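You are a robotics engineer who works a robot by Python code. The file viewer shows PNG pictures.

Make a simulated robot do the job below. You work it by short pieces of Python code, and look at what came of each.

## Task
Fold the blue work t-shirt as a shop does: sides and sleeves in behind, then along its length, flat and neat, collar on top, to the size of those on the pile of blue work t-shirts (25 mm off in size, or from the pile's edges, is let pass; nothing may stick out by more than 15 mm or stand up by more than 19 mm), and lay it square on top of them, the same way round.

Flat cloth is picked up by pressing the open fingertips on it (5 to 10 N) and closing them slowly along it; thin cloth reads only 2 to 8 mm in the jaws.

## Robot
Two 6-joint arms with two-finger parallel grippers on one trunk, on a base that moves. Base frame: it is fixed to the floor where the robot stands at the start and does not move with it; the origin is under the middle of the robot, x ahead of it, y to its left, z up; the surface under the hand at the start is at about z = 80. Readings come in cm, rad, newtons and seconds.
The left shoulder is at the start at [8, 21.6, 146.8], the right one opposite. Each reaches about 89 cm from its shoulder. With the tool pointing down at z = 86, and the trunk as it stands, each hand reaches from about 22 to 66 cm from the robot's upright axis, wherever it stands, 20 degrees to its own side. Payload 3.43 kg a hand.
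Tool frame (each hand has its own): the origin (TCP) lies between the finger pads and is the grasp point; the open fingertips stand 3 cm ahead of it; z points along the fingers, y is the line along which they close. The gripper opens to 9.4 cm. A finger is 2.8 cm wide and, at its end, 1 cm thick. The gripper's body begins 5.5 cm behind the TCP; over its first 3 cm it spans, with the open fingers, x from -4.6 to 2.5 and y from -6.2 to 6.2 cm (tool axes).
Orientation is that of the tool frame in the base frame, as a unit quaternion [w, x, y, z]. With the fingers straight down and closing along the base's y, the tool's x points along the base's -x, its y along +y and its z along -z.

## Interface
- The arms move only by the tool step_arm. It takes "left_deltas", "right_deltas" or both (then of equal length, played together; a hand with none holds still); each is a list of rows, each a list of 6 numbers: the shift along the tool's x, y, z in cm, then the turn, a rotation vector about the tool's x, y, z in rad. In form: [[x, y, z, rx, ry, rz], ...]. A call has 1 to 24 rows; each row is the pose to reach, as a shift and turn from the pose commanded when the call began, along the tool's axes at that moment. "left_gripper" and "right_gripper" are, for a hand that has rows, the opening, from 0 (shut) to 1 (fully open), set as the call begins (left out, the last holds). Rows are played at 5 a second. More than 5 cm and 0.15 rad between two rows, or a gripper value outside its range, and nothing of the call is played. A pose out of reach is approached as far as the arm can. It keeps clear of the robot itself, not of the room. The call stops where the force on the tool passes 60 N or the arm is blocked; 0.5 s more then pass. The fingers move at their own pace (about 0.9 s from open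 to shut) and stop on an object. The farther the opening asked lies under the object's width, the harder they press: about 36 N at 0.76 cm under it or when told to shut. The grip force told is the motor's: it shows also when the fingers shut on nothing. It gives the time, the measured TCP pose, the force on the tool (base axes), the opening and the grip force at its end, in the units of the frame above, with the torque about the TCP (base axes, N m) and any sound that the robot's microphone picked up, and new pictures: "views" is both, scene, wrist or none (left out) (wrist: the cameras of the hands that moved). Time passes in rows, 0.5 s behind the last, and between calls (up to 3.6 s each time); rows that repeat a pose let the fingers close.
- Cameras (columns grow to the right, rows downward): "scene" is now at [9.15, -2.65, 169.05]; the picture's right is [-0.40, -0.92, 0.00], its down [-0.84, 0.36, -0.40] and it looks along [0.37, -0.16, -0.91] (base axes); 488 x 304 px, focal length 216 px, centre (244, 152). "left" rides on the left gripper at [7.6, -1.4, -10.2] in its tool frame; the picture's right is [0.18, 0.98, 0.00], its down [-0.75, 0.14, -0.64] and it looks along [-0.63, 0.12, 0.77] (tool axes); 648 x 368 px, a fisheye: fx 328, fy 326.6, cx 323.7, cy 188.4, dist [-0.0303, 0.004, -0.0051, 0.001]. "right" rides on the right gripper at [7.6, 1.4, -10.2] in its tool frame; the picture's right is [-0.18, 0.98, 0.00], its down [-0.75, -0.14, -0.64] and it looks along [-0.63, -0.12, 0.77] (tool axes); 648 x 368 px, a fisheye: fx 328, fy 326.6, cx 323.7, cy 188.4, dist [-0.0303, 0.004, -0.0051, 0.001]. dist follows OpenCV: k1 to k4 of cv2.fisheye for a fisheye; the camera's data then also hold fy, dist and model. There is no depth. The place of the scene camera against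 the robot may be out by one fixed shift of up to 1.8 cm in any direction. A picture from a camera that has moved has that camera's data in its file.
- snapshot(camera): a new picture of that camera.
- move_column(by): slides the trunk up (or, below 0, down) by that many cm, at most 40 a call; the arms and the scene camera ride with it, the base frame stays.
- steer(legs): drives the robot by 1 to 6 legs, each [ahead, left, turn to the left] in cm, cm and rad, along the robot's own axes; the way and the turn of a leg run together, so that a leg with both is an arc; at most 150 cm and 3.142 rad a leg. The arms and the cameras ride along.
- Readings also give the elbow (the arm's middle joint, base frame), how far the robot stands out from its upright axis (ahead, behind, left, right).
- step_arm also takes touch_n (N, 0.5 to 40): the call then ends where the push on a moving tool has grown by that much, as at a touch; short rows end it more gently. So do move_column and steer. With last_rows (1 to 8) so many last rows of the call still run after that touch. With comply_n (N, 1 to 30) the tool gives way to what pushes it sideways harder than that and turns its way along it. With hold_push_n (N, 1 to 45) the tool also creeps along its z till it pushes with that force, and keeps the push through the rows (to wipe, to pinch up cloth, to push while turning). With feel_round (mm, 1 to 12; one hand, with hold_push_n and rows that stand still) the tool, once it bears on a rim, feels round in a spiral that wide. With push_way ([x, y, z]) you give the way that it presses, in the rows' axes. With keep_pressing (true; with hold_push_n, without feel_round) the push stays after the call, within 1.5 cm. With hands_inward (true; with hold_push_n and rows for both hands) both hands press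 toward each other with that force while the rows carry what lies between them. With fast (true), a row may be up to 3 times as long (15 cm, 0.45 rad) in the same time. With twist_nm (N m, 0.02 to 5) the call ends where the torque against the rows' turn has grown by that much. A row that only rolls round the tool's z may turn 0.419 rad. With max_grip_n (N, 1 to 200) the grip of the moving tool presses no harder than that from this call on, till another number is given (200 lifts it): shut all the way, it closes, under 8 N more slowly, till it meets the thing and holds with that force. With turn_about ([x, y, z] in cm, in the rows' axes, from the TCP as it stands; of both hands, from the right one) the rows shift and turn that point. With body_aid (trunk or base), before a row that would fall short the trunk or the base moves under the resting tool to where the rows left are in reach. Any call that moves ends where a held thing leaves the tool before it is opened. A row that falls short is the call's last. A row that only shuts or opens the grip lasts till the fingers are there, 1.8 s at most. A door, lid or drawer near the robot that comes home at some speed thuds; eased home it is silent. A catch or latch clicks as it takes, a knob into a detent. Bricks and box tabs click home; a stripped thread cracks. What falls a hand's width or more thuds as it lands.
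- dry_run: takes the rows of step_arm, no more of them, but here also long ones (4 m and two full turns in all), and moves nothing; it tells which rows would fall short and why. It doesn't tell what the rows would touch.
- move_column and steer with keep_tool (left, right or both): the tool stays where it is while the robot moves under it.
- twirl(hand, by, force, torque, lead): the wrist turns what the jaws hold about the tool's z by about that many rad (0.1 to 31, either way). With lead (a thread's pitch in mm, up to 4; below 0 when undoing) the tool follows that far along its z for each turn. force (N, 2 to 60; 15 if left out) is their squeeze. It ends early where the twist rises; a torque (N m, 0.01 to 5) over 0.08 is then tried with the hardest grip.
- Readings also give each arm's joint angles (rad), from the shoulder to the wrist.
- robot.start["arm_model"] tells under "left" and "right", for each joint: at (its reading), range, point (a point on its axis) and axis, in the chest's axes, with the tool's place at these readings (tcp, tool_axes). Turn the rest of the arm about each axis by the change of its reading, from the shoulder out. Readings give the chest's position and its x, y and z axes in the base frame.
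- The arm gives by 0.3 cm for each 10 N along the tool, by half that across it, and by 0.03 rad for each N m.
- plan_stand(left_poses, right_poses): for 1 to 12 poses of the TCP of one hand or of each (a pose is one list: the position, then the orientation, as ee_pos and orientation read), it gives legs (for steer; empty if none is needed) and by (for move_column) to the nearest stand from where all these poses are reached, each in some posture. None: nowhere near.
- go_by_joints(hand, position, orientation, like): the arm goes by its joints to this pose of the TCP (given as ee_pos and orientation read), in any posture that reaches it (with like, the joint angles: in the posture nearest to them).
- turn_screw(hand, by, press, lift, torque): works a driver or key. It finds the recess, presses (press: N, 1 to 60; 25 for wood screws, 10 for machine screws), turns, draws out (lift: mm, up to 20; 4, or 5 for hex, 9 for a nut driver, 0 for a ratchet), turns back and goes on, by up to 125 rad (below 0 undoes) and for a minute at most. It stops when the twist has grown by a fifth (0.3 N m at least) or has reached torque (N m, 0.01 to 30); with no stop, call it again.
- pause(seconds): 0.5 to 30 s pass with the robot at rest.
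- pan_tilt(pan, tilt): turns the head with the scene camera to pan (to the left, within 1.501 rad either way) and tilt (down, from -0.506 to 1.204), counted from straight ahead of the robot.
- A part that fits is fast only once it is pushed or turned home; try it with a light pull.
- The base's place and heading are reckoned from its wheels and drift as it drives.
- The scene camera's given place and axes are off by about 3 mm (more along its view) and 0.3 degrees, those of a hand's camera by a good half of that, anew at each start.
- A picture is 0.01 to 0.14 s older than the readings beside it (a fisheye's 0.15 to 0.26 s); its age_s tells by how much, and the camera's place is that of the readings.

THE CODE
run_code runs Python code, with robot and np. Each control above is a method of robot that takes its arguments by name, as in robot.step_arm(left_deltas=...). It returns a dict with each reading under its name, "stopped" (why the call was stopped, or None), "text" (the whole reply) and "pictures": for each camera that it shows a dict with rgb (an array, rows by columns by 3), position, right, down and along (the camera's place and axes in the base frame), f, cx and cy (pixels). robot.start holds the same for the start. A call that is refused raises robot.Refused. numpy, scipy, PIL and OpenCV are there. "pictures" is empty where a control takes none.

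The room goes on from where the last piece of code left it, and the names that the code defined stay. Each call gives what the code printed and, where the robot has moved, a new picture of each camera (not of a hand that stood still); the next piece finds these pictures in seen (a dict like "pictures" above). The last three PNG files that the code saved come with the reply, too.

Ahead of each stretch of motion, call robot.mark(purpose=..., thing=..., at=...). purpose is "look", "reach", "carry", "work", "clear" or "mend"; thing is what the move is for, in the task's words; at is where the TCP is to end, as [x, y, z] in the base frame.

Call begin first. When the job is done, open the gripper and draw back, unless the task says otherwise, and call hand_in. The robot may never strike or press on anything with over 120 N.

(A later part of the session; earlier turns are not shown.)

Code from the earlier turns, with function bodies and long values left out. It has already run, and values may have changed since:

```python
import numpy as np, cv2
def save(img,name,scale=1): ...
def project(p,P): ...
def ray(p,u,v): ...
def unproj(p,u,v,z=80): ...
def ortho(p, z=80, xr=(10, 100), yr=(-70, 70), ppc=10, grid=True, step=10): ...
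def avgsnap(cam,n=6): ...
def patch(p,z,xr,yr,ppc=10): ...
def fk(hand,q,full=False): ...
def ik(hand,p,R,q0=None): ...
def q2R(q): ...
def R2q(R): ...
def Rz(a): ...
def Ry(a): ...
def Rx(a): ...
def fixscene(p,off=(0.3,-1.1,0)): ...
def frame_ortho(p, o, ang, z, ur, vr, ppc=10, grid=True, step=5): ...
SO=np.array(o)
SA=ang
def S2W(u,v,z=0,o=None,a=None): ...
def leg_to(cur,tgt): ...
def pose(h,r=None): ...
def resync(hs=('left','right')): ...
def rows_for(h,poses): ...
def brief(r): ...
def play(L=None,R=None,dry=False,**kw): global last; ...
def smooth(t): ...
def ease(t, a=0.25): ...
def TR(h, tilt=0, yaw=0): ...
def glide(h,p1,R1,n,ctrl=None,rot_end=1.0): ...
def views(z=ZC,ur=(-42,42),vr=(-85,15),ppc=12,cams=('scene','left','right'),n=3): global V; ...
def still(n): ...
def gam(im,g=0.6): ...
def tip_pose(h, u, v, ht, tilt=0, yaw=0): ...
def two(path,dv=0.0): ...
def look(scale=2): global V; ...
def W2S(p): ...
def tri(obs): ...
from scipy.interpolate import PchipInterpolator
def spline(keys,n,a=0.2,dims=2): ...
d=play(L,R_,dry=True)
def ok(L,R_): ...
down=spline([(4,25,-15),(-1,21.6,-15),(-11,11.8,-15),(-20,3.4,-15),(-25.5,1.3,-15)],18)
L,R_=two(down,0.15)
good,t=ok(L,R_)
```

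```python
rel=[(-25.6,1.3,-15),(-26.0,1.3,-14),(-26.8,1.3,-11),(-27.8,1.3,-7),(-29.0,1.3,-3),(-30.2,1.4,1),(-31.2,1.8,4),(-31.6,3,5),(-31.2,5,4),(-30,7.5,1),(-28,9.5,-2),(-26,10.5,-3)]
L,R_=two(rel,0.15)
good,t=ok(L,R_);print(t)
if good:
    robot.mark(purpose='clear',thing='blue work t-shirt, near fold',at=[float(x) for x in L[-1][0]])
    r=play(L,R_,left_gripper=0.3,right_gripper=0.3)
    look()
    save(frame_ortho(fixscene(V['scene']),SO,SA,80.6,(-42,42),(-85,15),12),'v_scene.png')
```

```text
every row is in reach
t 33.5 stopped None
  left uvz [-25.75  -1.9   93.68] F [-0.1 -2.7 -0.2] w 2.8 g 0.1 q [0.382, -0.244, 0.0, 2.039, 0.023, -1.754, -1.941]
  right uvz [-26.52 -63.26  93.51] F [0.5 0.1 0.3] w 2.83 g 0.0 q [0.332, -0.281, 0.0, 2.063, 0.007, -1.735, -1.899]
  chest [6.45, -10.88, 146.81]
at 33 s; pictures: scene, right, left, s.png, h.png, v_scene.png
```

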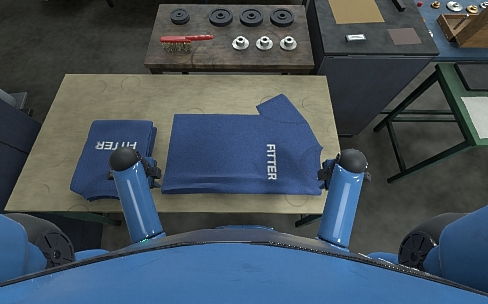

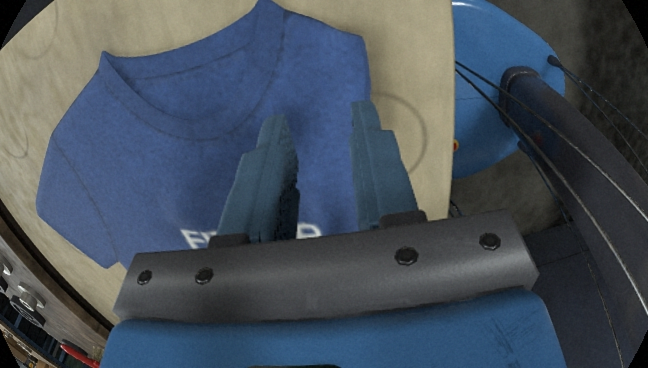

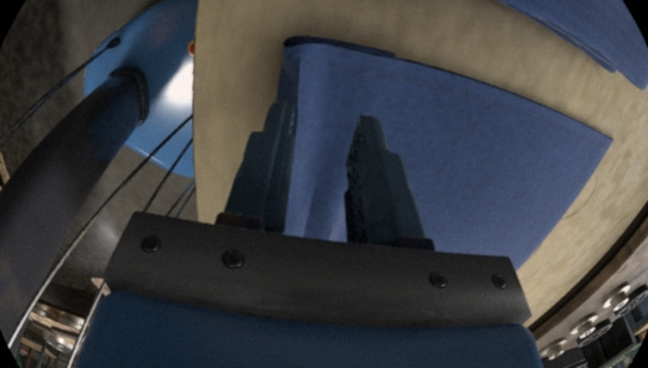

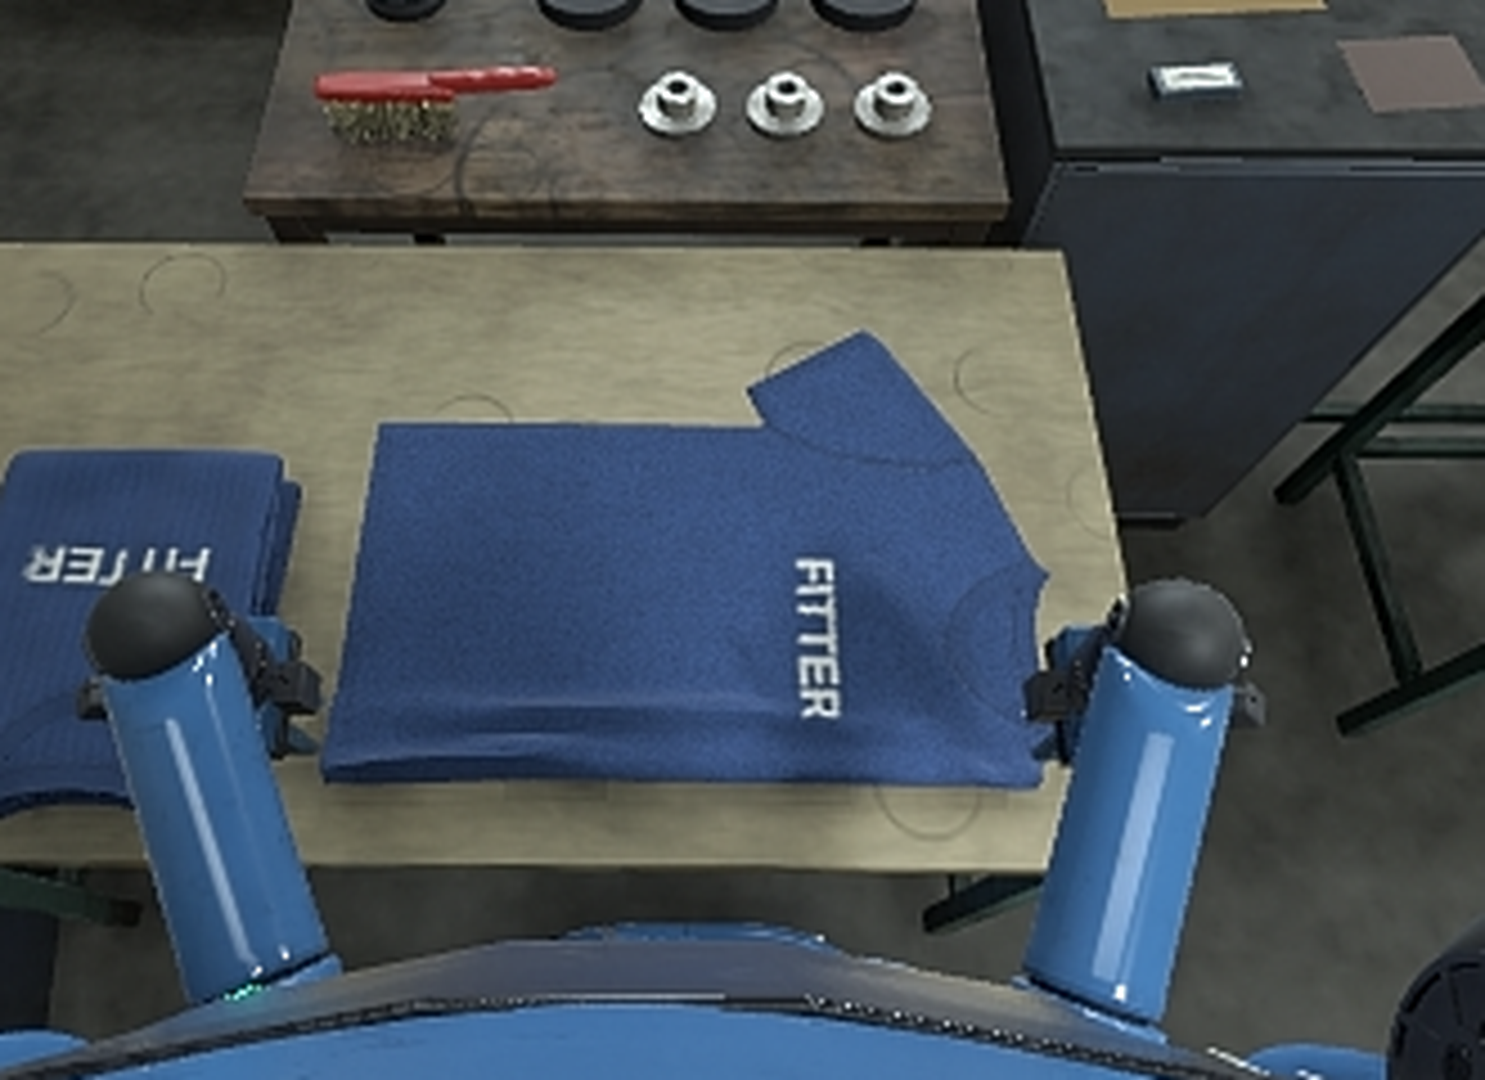

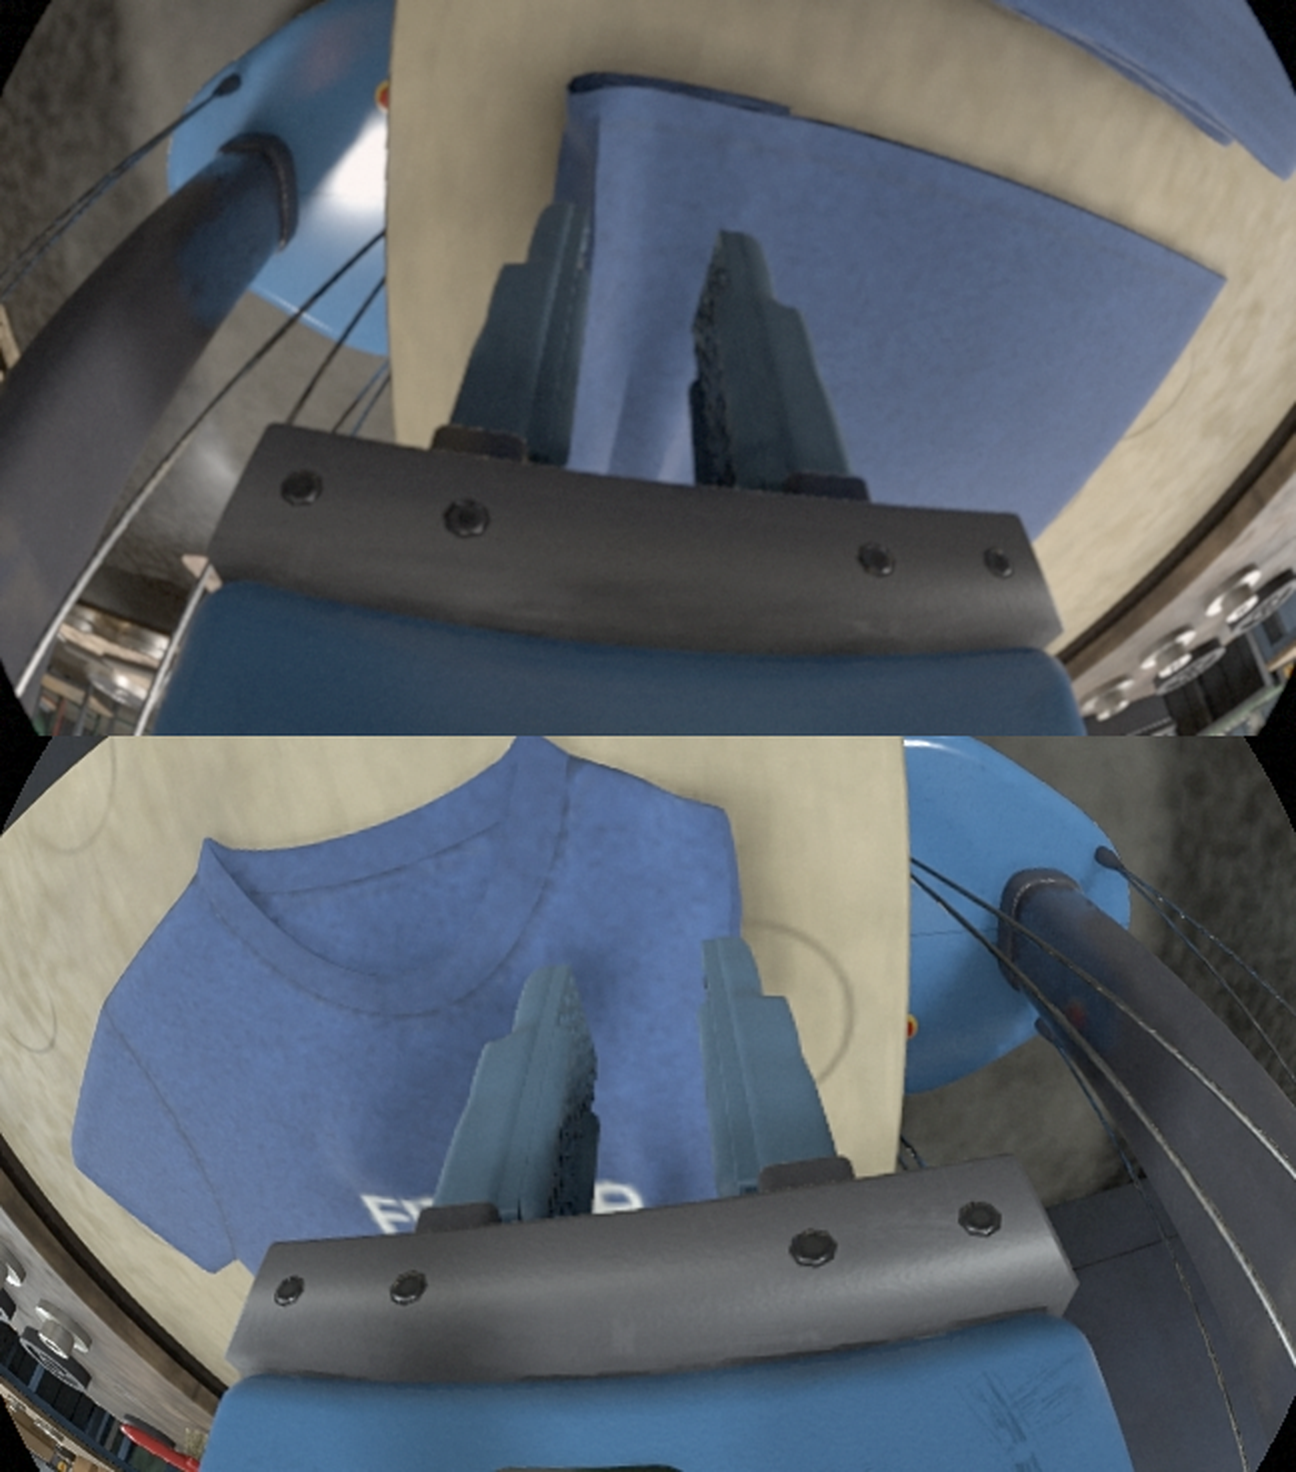

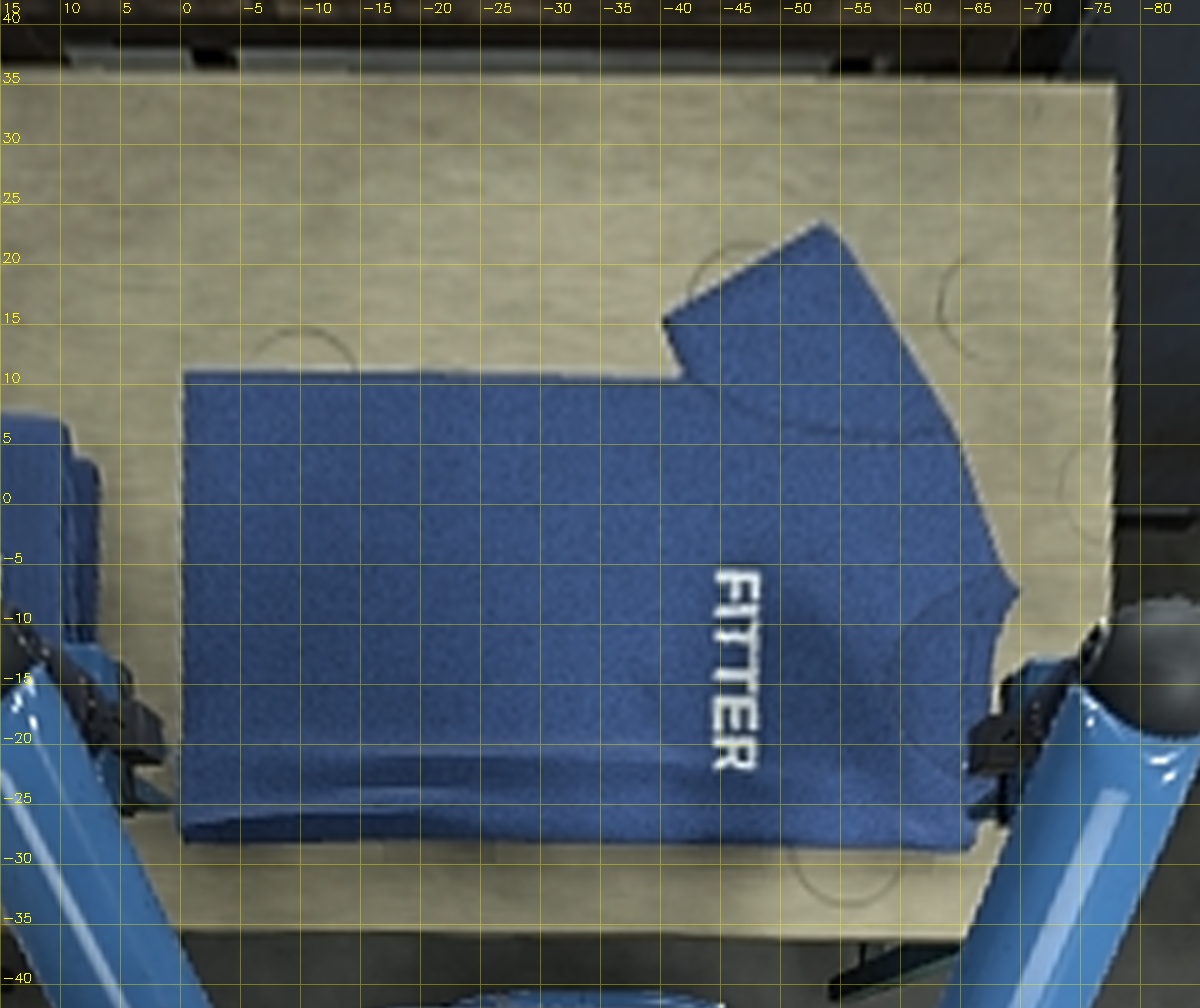

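```python
V={c:avgsnap(c,10) for c in ('scene','left','right')}
def enh(im,lo=30,hi=170):
    g=im[...,2].astype(float);return np.repeat(np.clip((g-lo)/(hi-lo)*255,0,255).astype(np.uint8)[...,None],3,2)
save(enh(frame_ortho(fixscene(V['scene']),SO,SA,80.9,(-35,25),(-75,5),18,grid=False),50,150),'a.png')
save(gam(frame_ortho(V['left'],SO,SA,80.7,(-35,15),(-25,5),26,grid=True),0.7),'b.png')
save(gam(V['left']['rgb'],0.7)[10:260,220:480],'c.png',5)
```

```text
at 33 s; pictures: a.png, b.png, c.png
```

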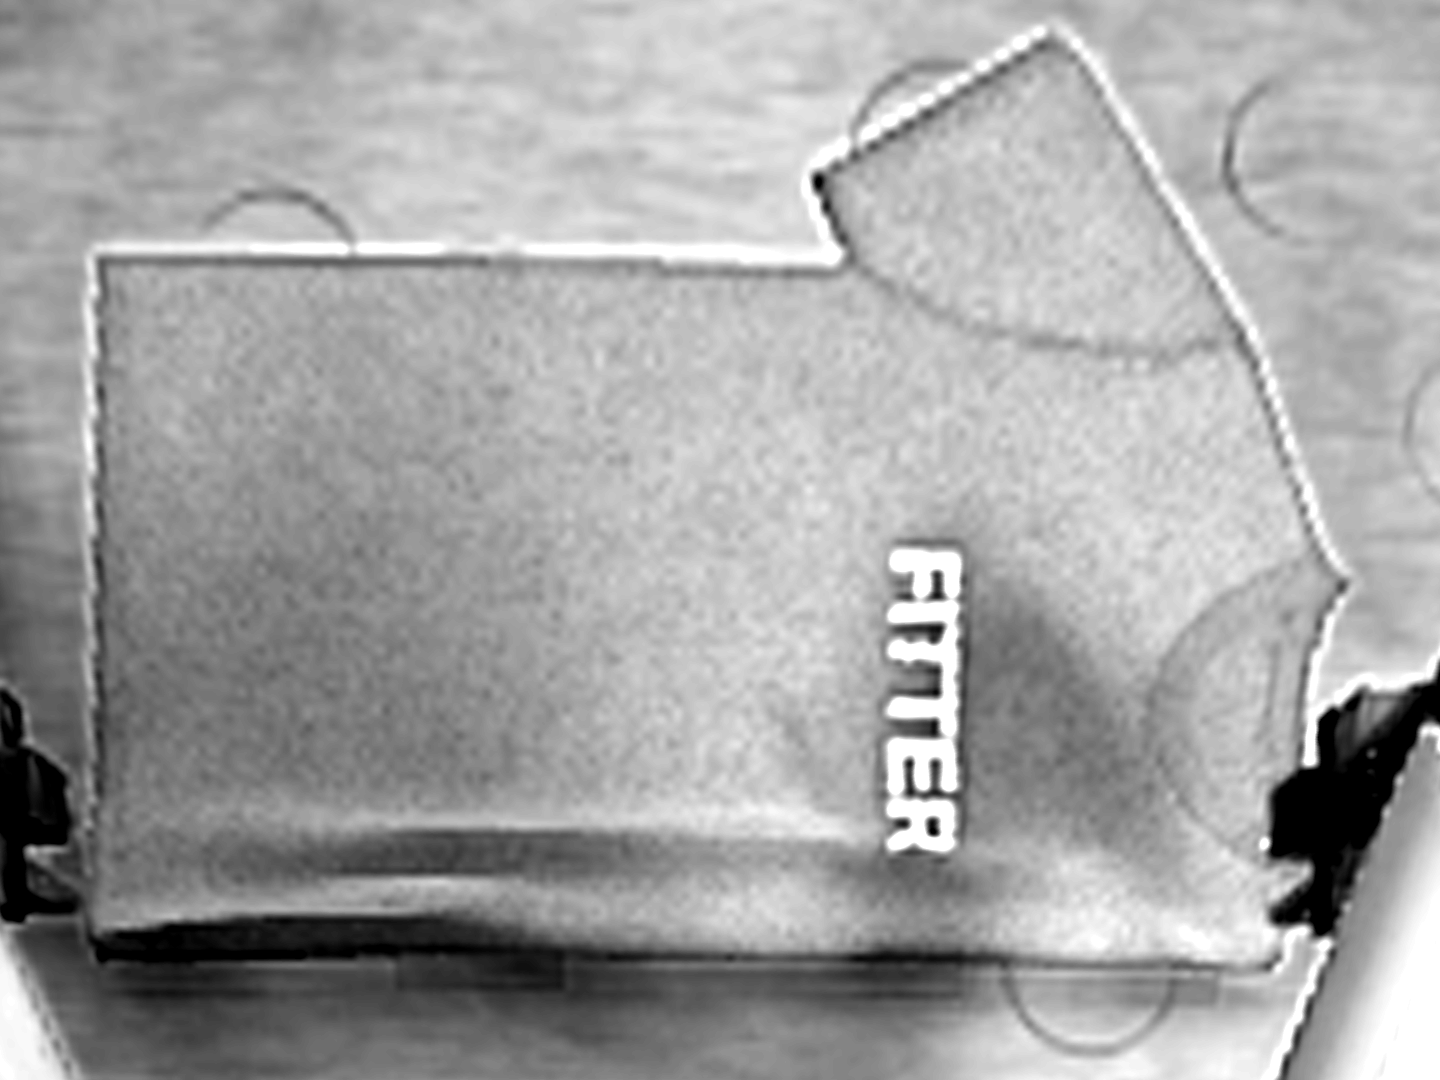

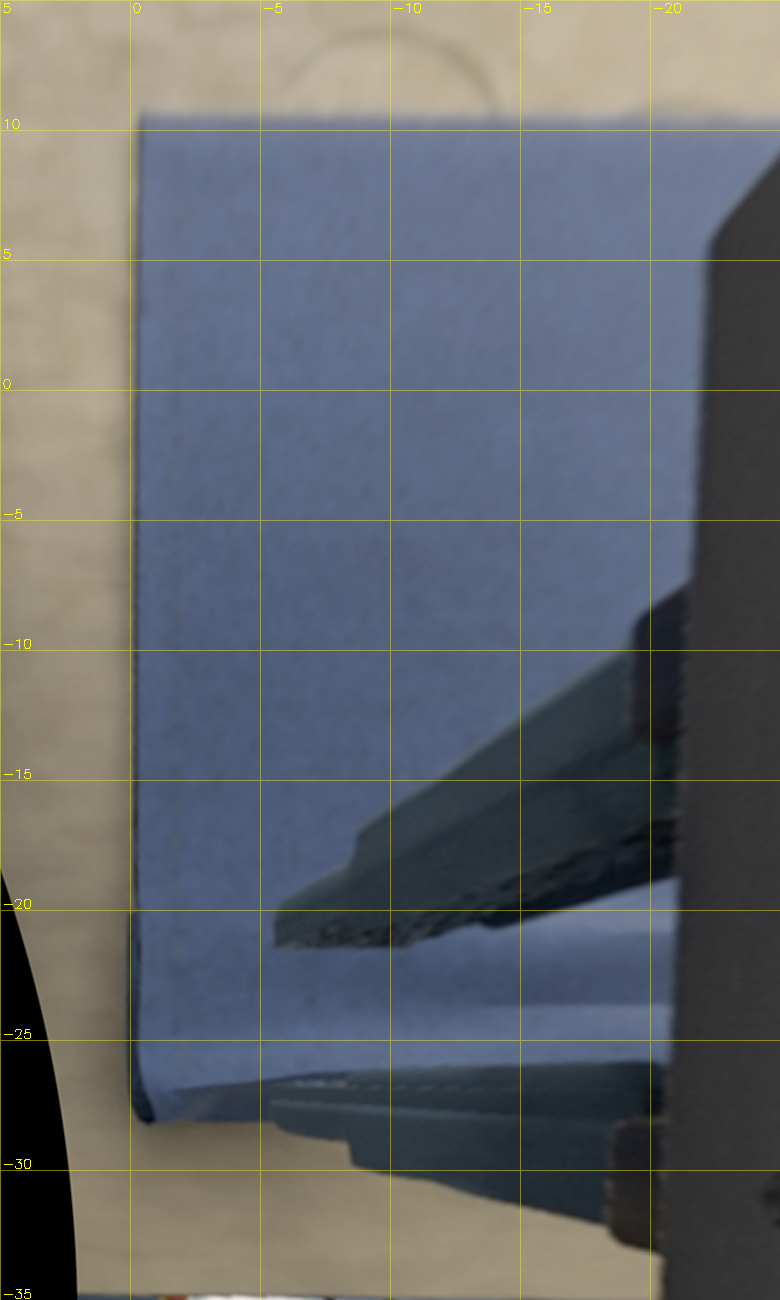

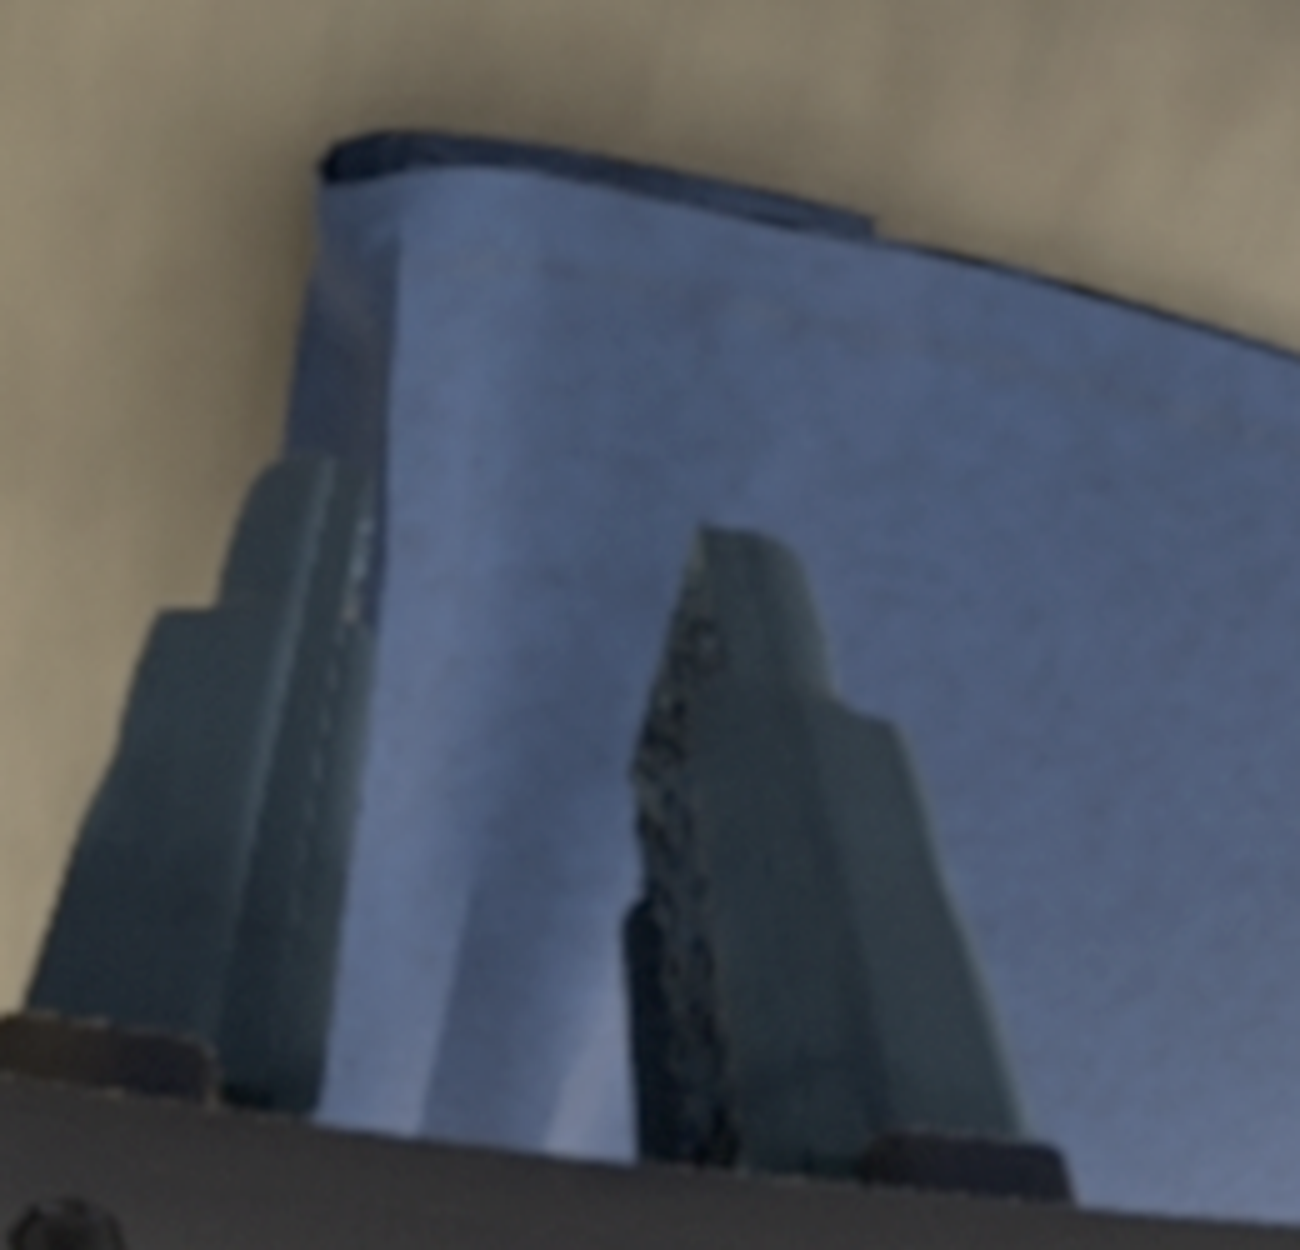

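```python
UL,UR=0.2,-0.5
VL,VR=-2.4,-63.4
robot.mark(purpose='reach',thing='blue work t-shirt, far side fold line',at=[float(x) for x in S2W(UL,VL,83.4)])
last=robot.move_column(by=-2.5);brief(last);resync()
gl=S2W(UL,VL,85.5);gr=S2W(UR,VR,85.5)
L=glide('left',gl,TR('left'),11,ctrl=np.r_[gl[:2],92]);R_=glide('right',gr,TR('right'),11,ctrl=np.r_[gr[:2],92])
good,t=ok(L,R_);print(t)
if good:
    r=play(L,R_,left_gripper=0.75,right_gripper=0.75)
    views(z=80.6,ur=(-35,28),vr=(-75,5),ppc=16)
```

```text
t 34.4 stopped None
  left uvz [-25.79  -1.91  91.17] F [ 0.8 -0.7  0.9] w 2.8 g 0.0 q [0.382, -0.244, 0.0, 2.037, 0.023, -1.751, -1.941]
  right uvz [-26.53 -63.26  91.07] F [-0.7  0.4  0.2] w 2.83 g 0.0 q [0.332, -0.279, 0.0, 2.061, 0.007, -1.733, -1.897]
  chest [6.4, -10.87, 144.36]
every row is in reach
t 37.1 stopped None
  left uvz [ 0.24 -2.4  85.58] F [-0.5  0.1  1.4] w 7.05 g 0.1 q [0.178, 0.534, 0.0, 0.869, -0.002, -1.396, -1.751]
  right uvz [ -0.51 -63.32  85.58] F [-1.1 -0.3  0.1] w 7.08 g 0.1 q [0.168, 0.503, 0.0, 0.922, 0.007, -1.421, -1.74]
  chest [6.43, -10.88, 144.36]
at 37 s; pictures: scene, right, left, v_scene.png, v_left.png, v_right.png
```

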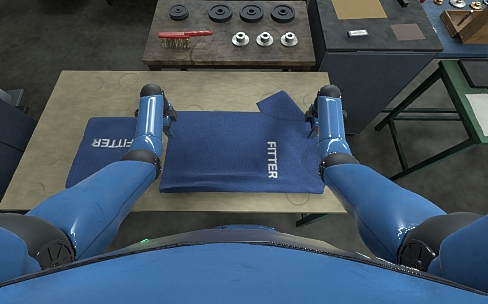

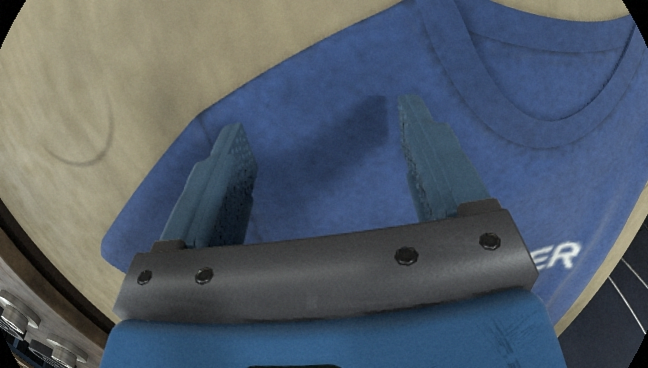

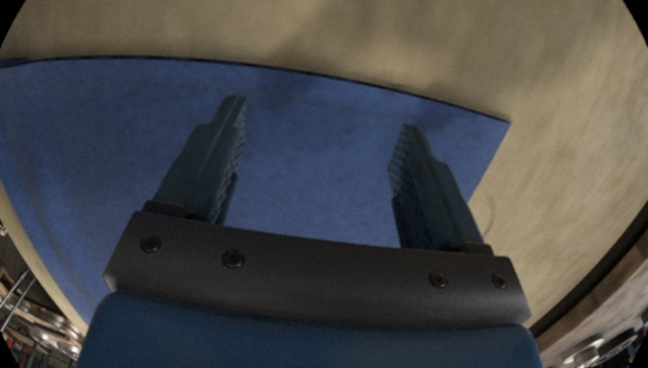

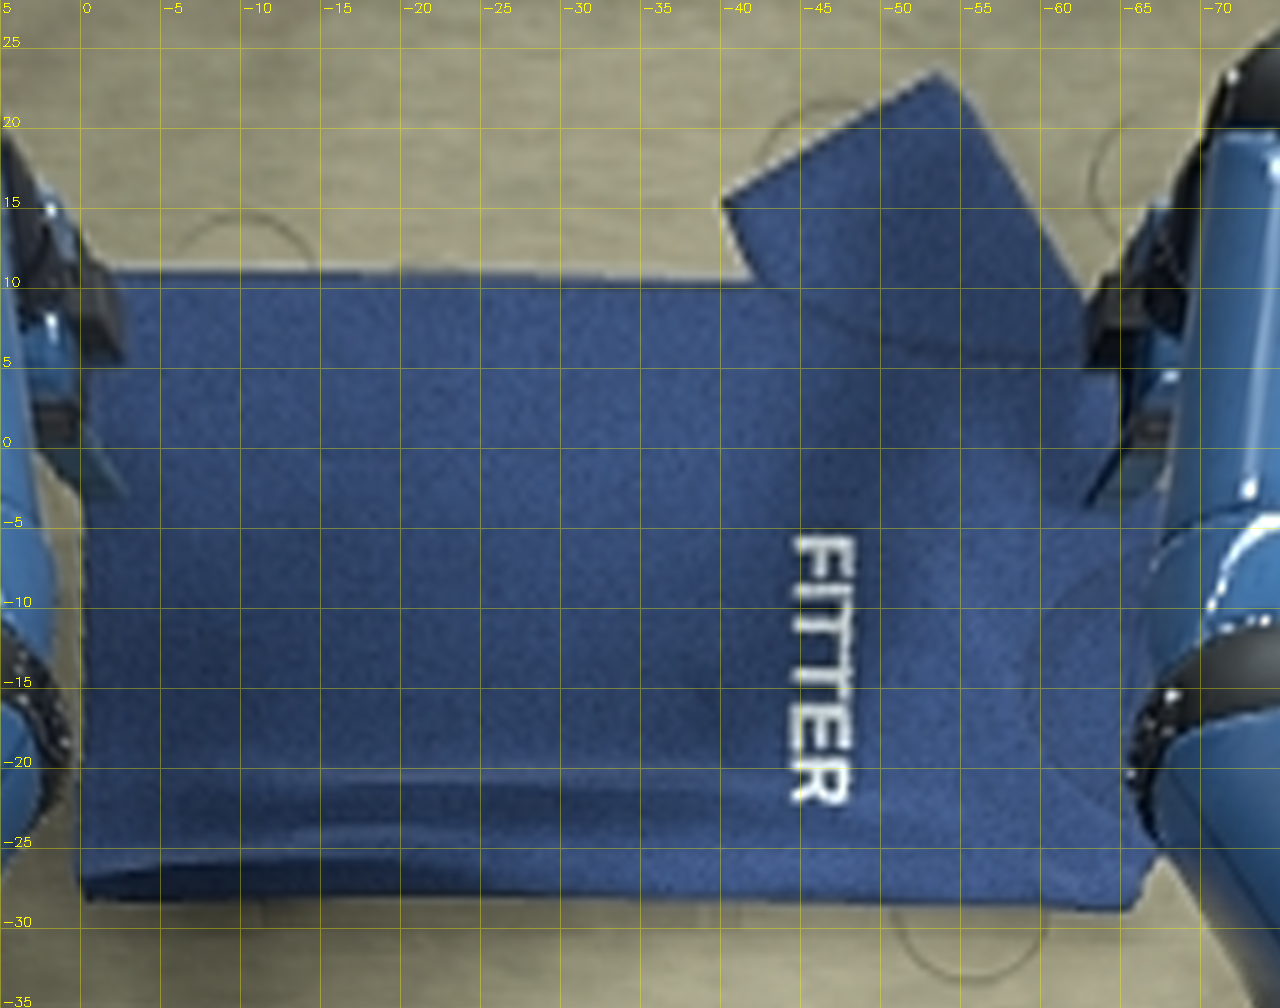

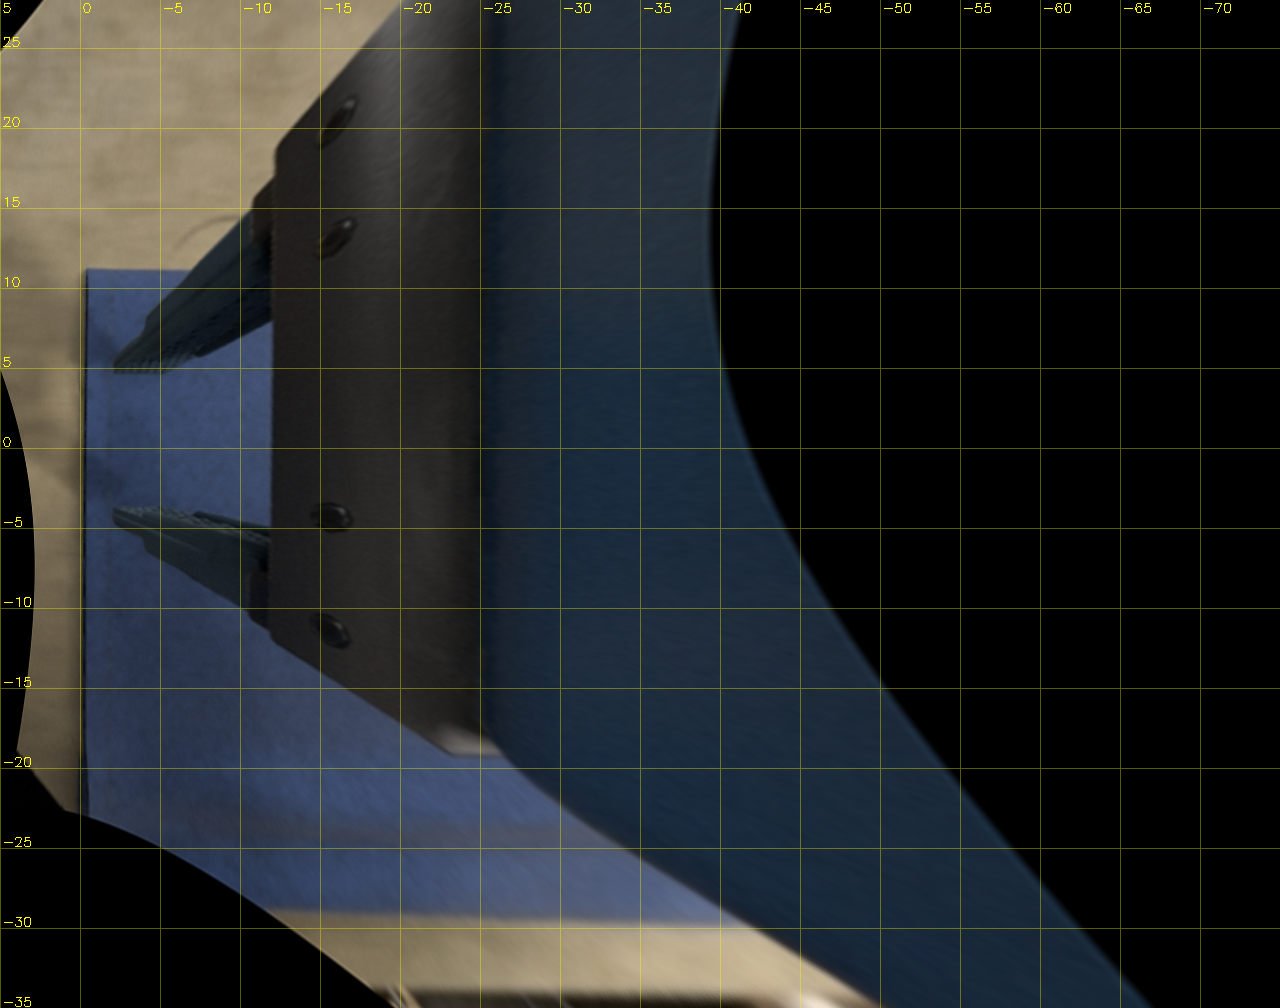

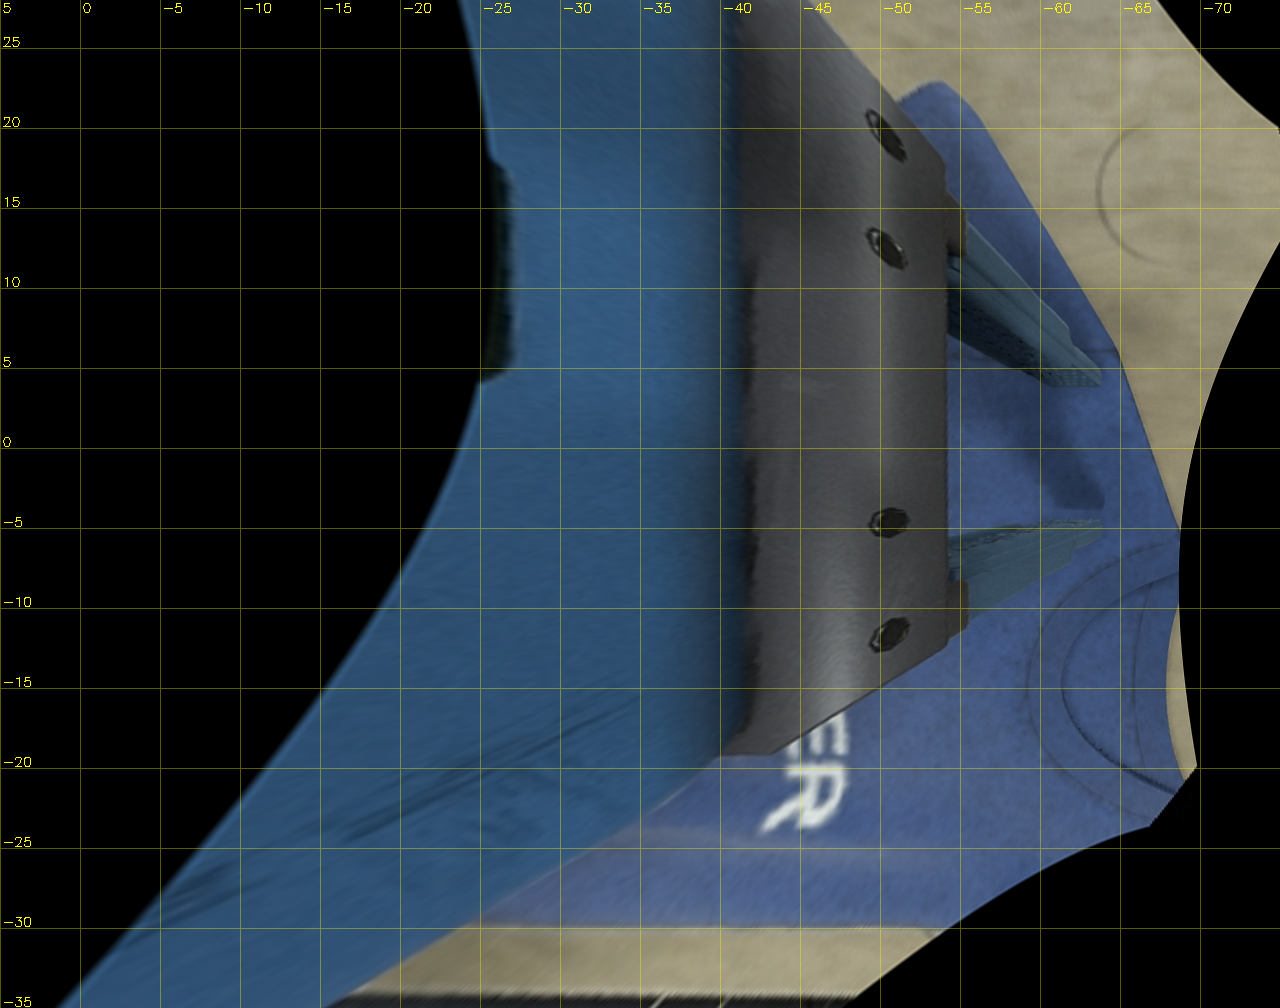

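```python
UL,UR=0.4,-0.4
VL,VR=-2.4,-63.5
L=glide('left',S2W(UL,VL,83.6),TR('left'),4);R_=glide('right',S2W(UR,VR,83.55),TR('right'),4)
r=play(L,R_)
r=play(*still(6),hold_push_n=7)
if min(r['left_ft_force'][2],r['right_ft_force'][2])<4: r=play(*still(4),hold_push_n=7)
if min(r['left_ft_force'][2],r['right_ft_force'][2])>4:
    for g in (0.45,0.22):
        r=play(*still(2),hold_push_n=7,left_gripper=g,right_gripper=g)
    r=play(*still(2),hold_push_n=7,left_gripper=0,right_gripper=0)
    look()
    save(frame_ortho(fixscene(V['scene']),SO,SA,80.6,(-35,28),(-75,5),16),'v_scene.png')
```

```text
t 38.2 stopped None
  left uvz [ 0.4  -2.32 83.69] F [-0.3 -1.   2.2] w 7.05 g 0.0 q [0.18, 0.571, 0.0, 0.742, -0.002, -1.306, -1.751]
  right uvz [ -0.42 -63.39  83.59] F [0.5 1.9 0.2] w 7.08 g 0.1 q [0.168, 0.534, 0.0, 0.803, 0.007, -1.333, -1.742]
  chest [6.45, -10.88, 144.36]
t 39.9 stopped None
  left uvz [ 0.36 -2.3  83.34] F [-0.1 -0.   7.2] w 7.05 g 0.0 q [0.18, 0.585, 0.0, 0.705, -0.002, -1.283, -1.751]
  right uvz [ -0.41 -63.4   83.26] F [ 0.3 -0.6  5.9] w 7.08 g 0.4 q [0.168, 0.55, 0.0, 0.763, 0.005, -1.312, -1.742]
  chest [6.29, -10.86, 144.36]
t 42.0 stopped None
  left uvz [ 0.33 -2.31 83.32] F [-0.5  0.1  7.8] w 4.15 g 1.0 q [0.178, 0.586, 0.0, 0.7, -0.003, -1.281, -1.749]
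  right uvz [ -0.4  -63.42  83.24] F [-2.2 -0.8  8.2] w 4.17 g 0.8 q [0.168, 0.553, 0.0, 0.756, 0.007, -1.309, -1.742]
  chest [6.24, -10.87, 144.37]
t 43.8 stopped None
  left uvz [ 0.4  -2.33 83.32] F [-0.1  0.4  6.8] w 1.93 g 0.8 q [0.178, 0.595, 0.0, 0.684, -0.005, -1.279, -1.747]
  right uvz [ -0.44 -63.42  83.26] F [-0.1 -1.6  5.2] w 1.95 g 1.0 q [0.169, 0.55, 0.0, 0.763, 0.007, -1.311, -1.744]
  chest [6.23, -10.85, 144.36]
t 45.7 stopped None
  left uvz [ 0.43 -2.32 83.33] F [-0.4 -1.1  6.9] w 0.57 g 26.1 q [0.178, 0.588, 0.0, 0.696, -0.005, -1.278, -1.747]
  right uvz [ -0.4  -63.42  83.27] F [-1.5 -0.1  4.8] w 0.55 g 36.0 q [0.169, 0.553, 0.0, 0.757, 0.009, -1.311, -1.744]
  chest [6.26, -10.87, 144.36]
at 46 s; pictures: scene, right, left, s.png, h.png, v_scene.png
```

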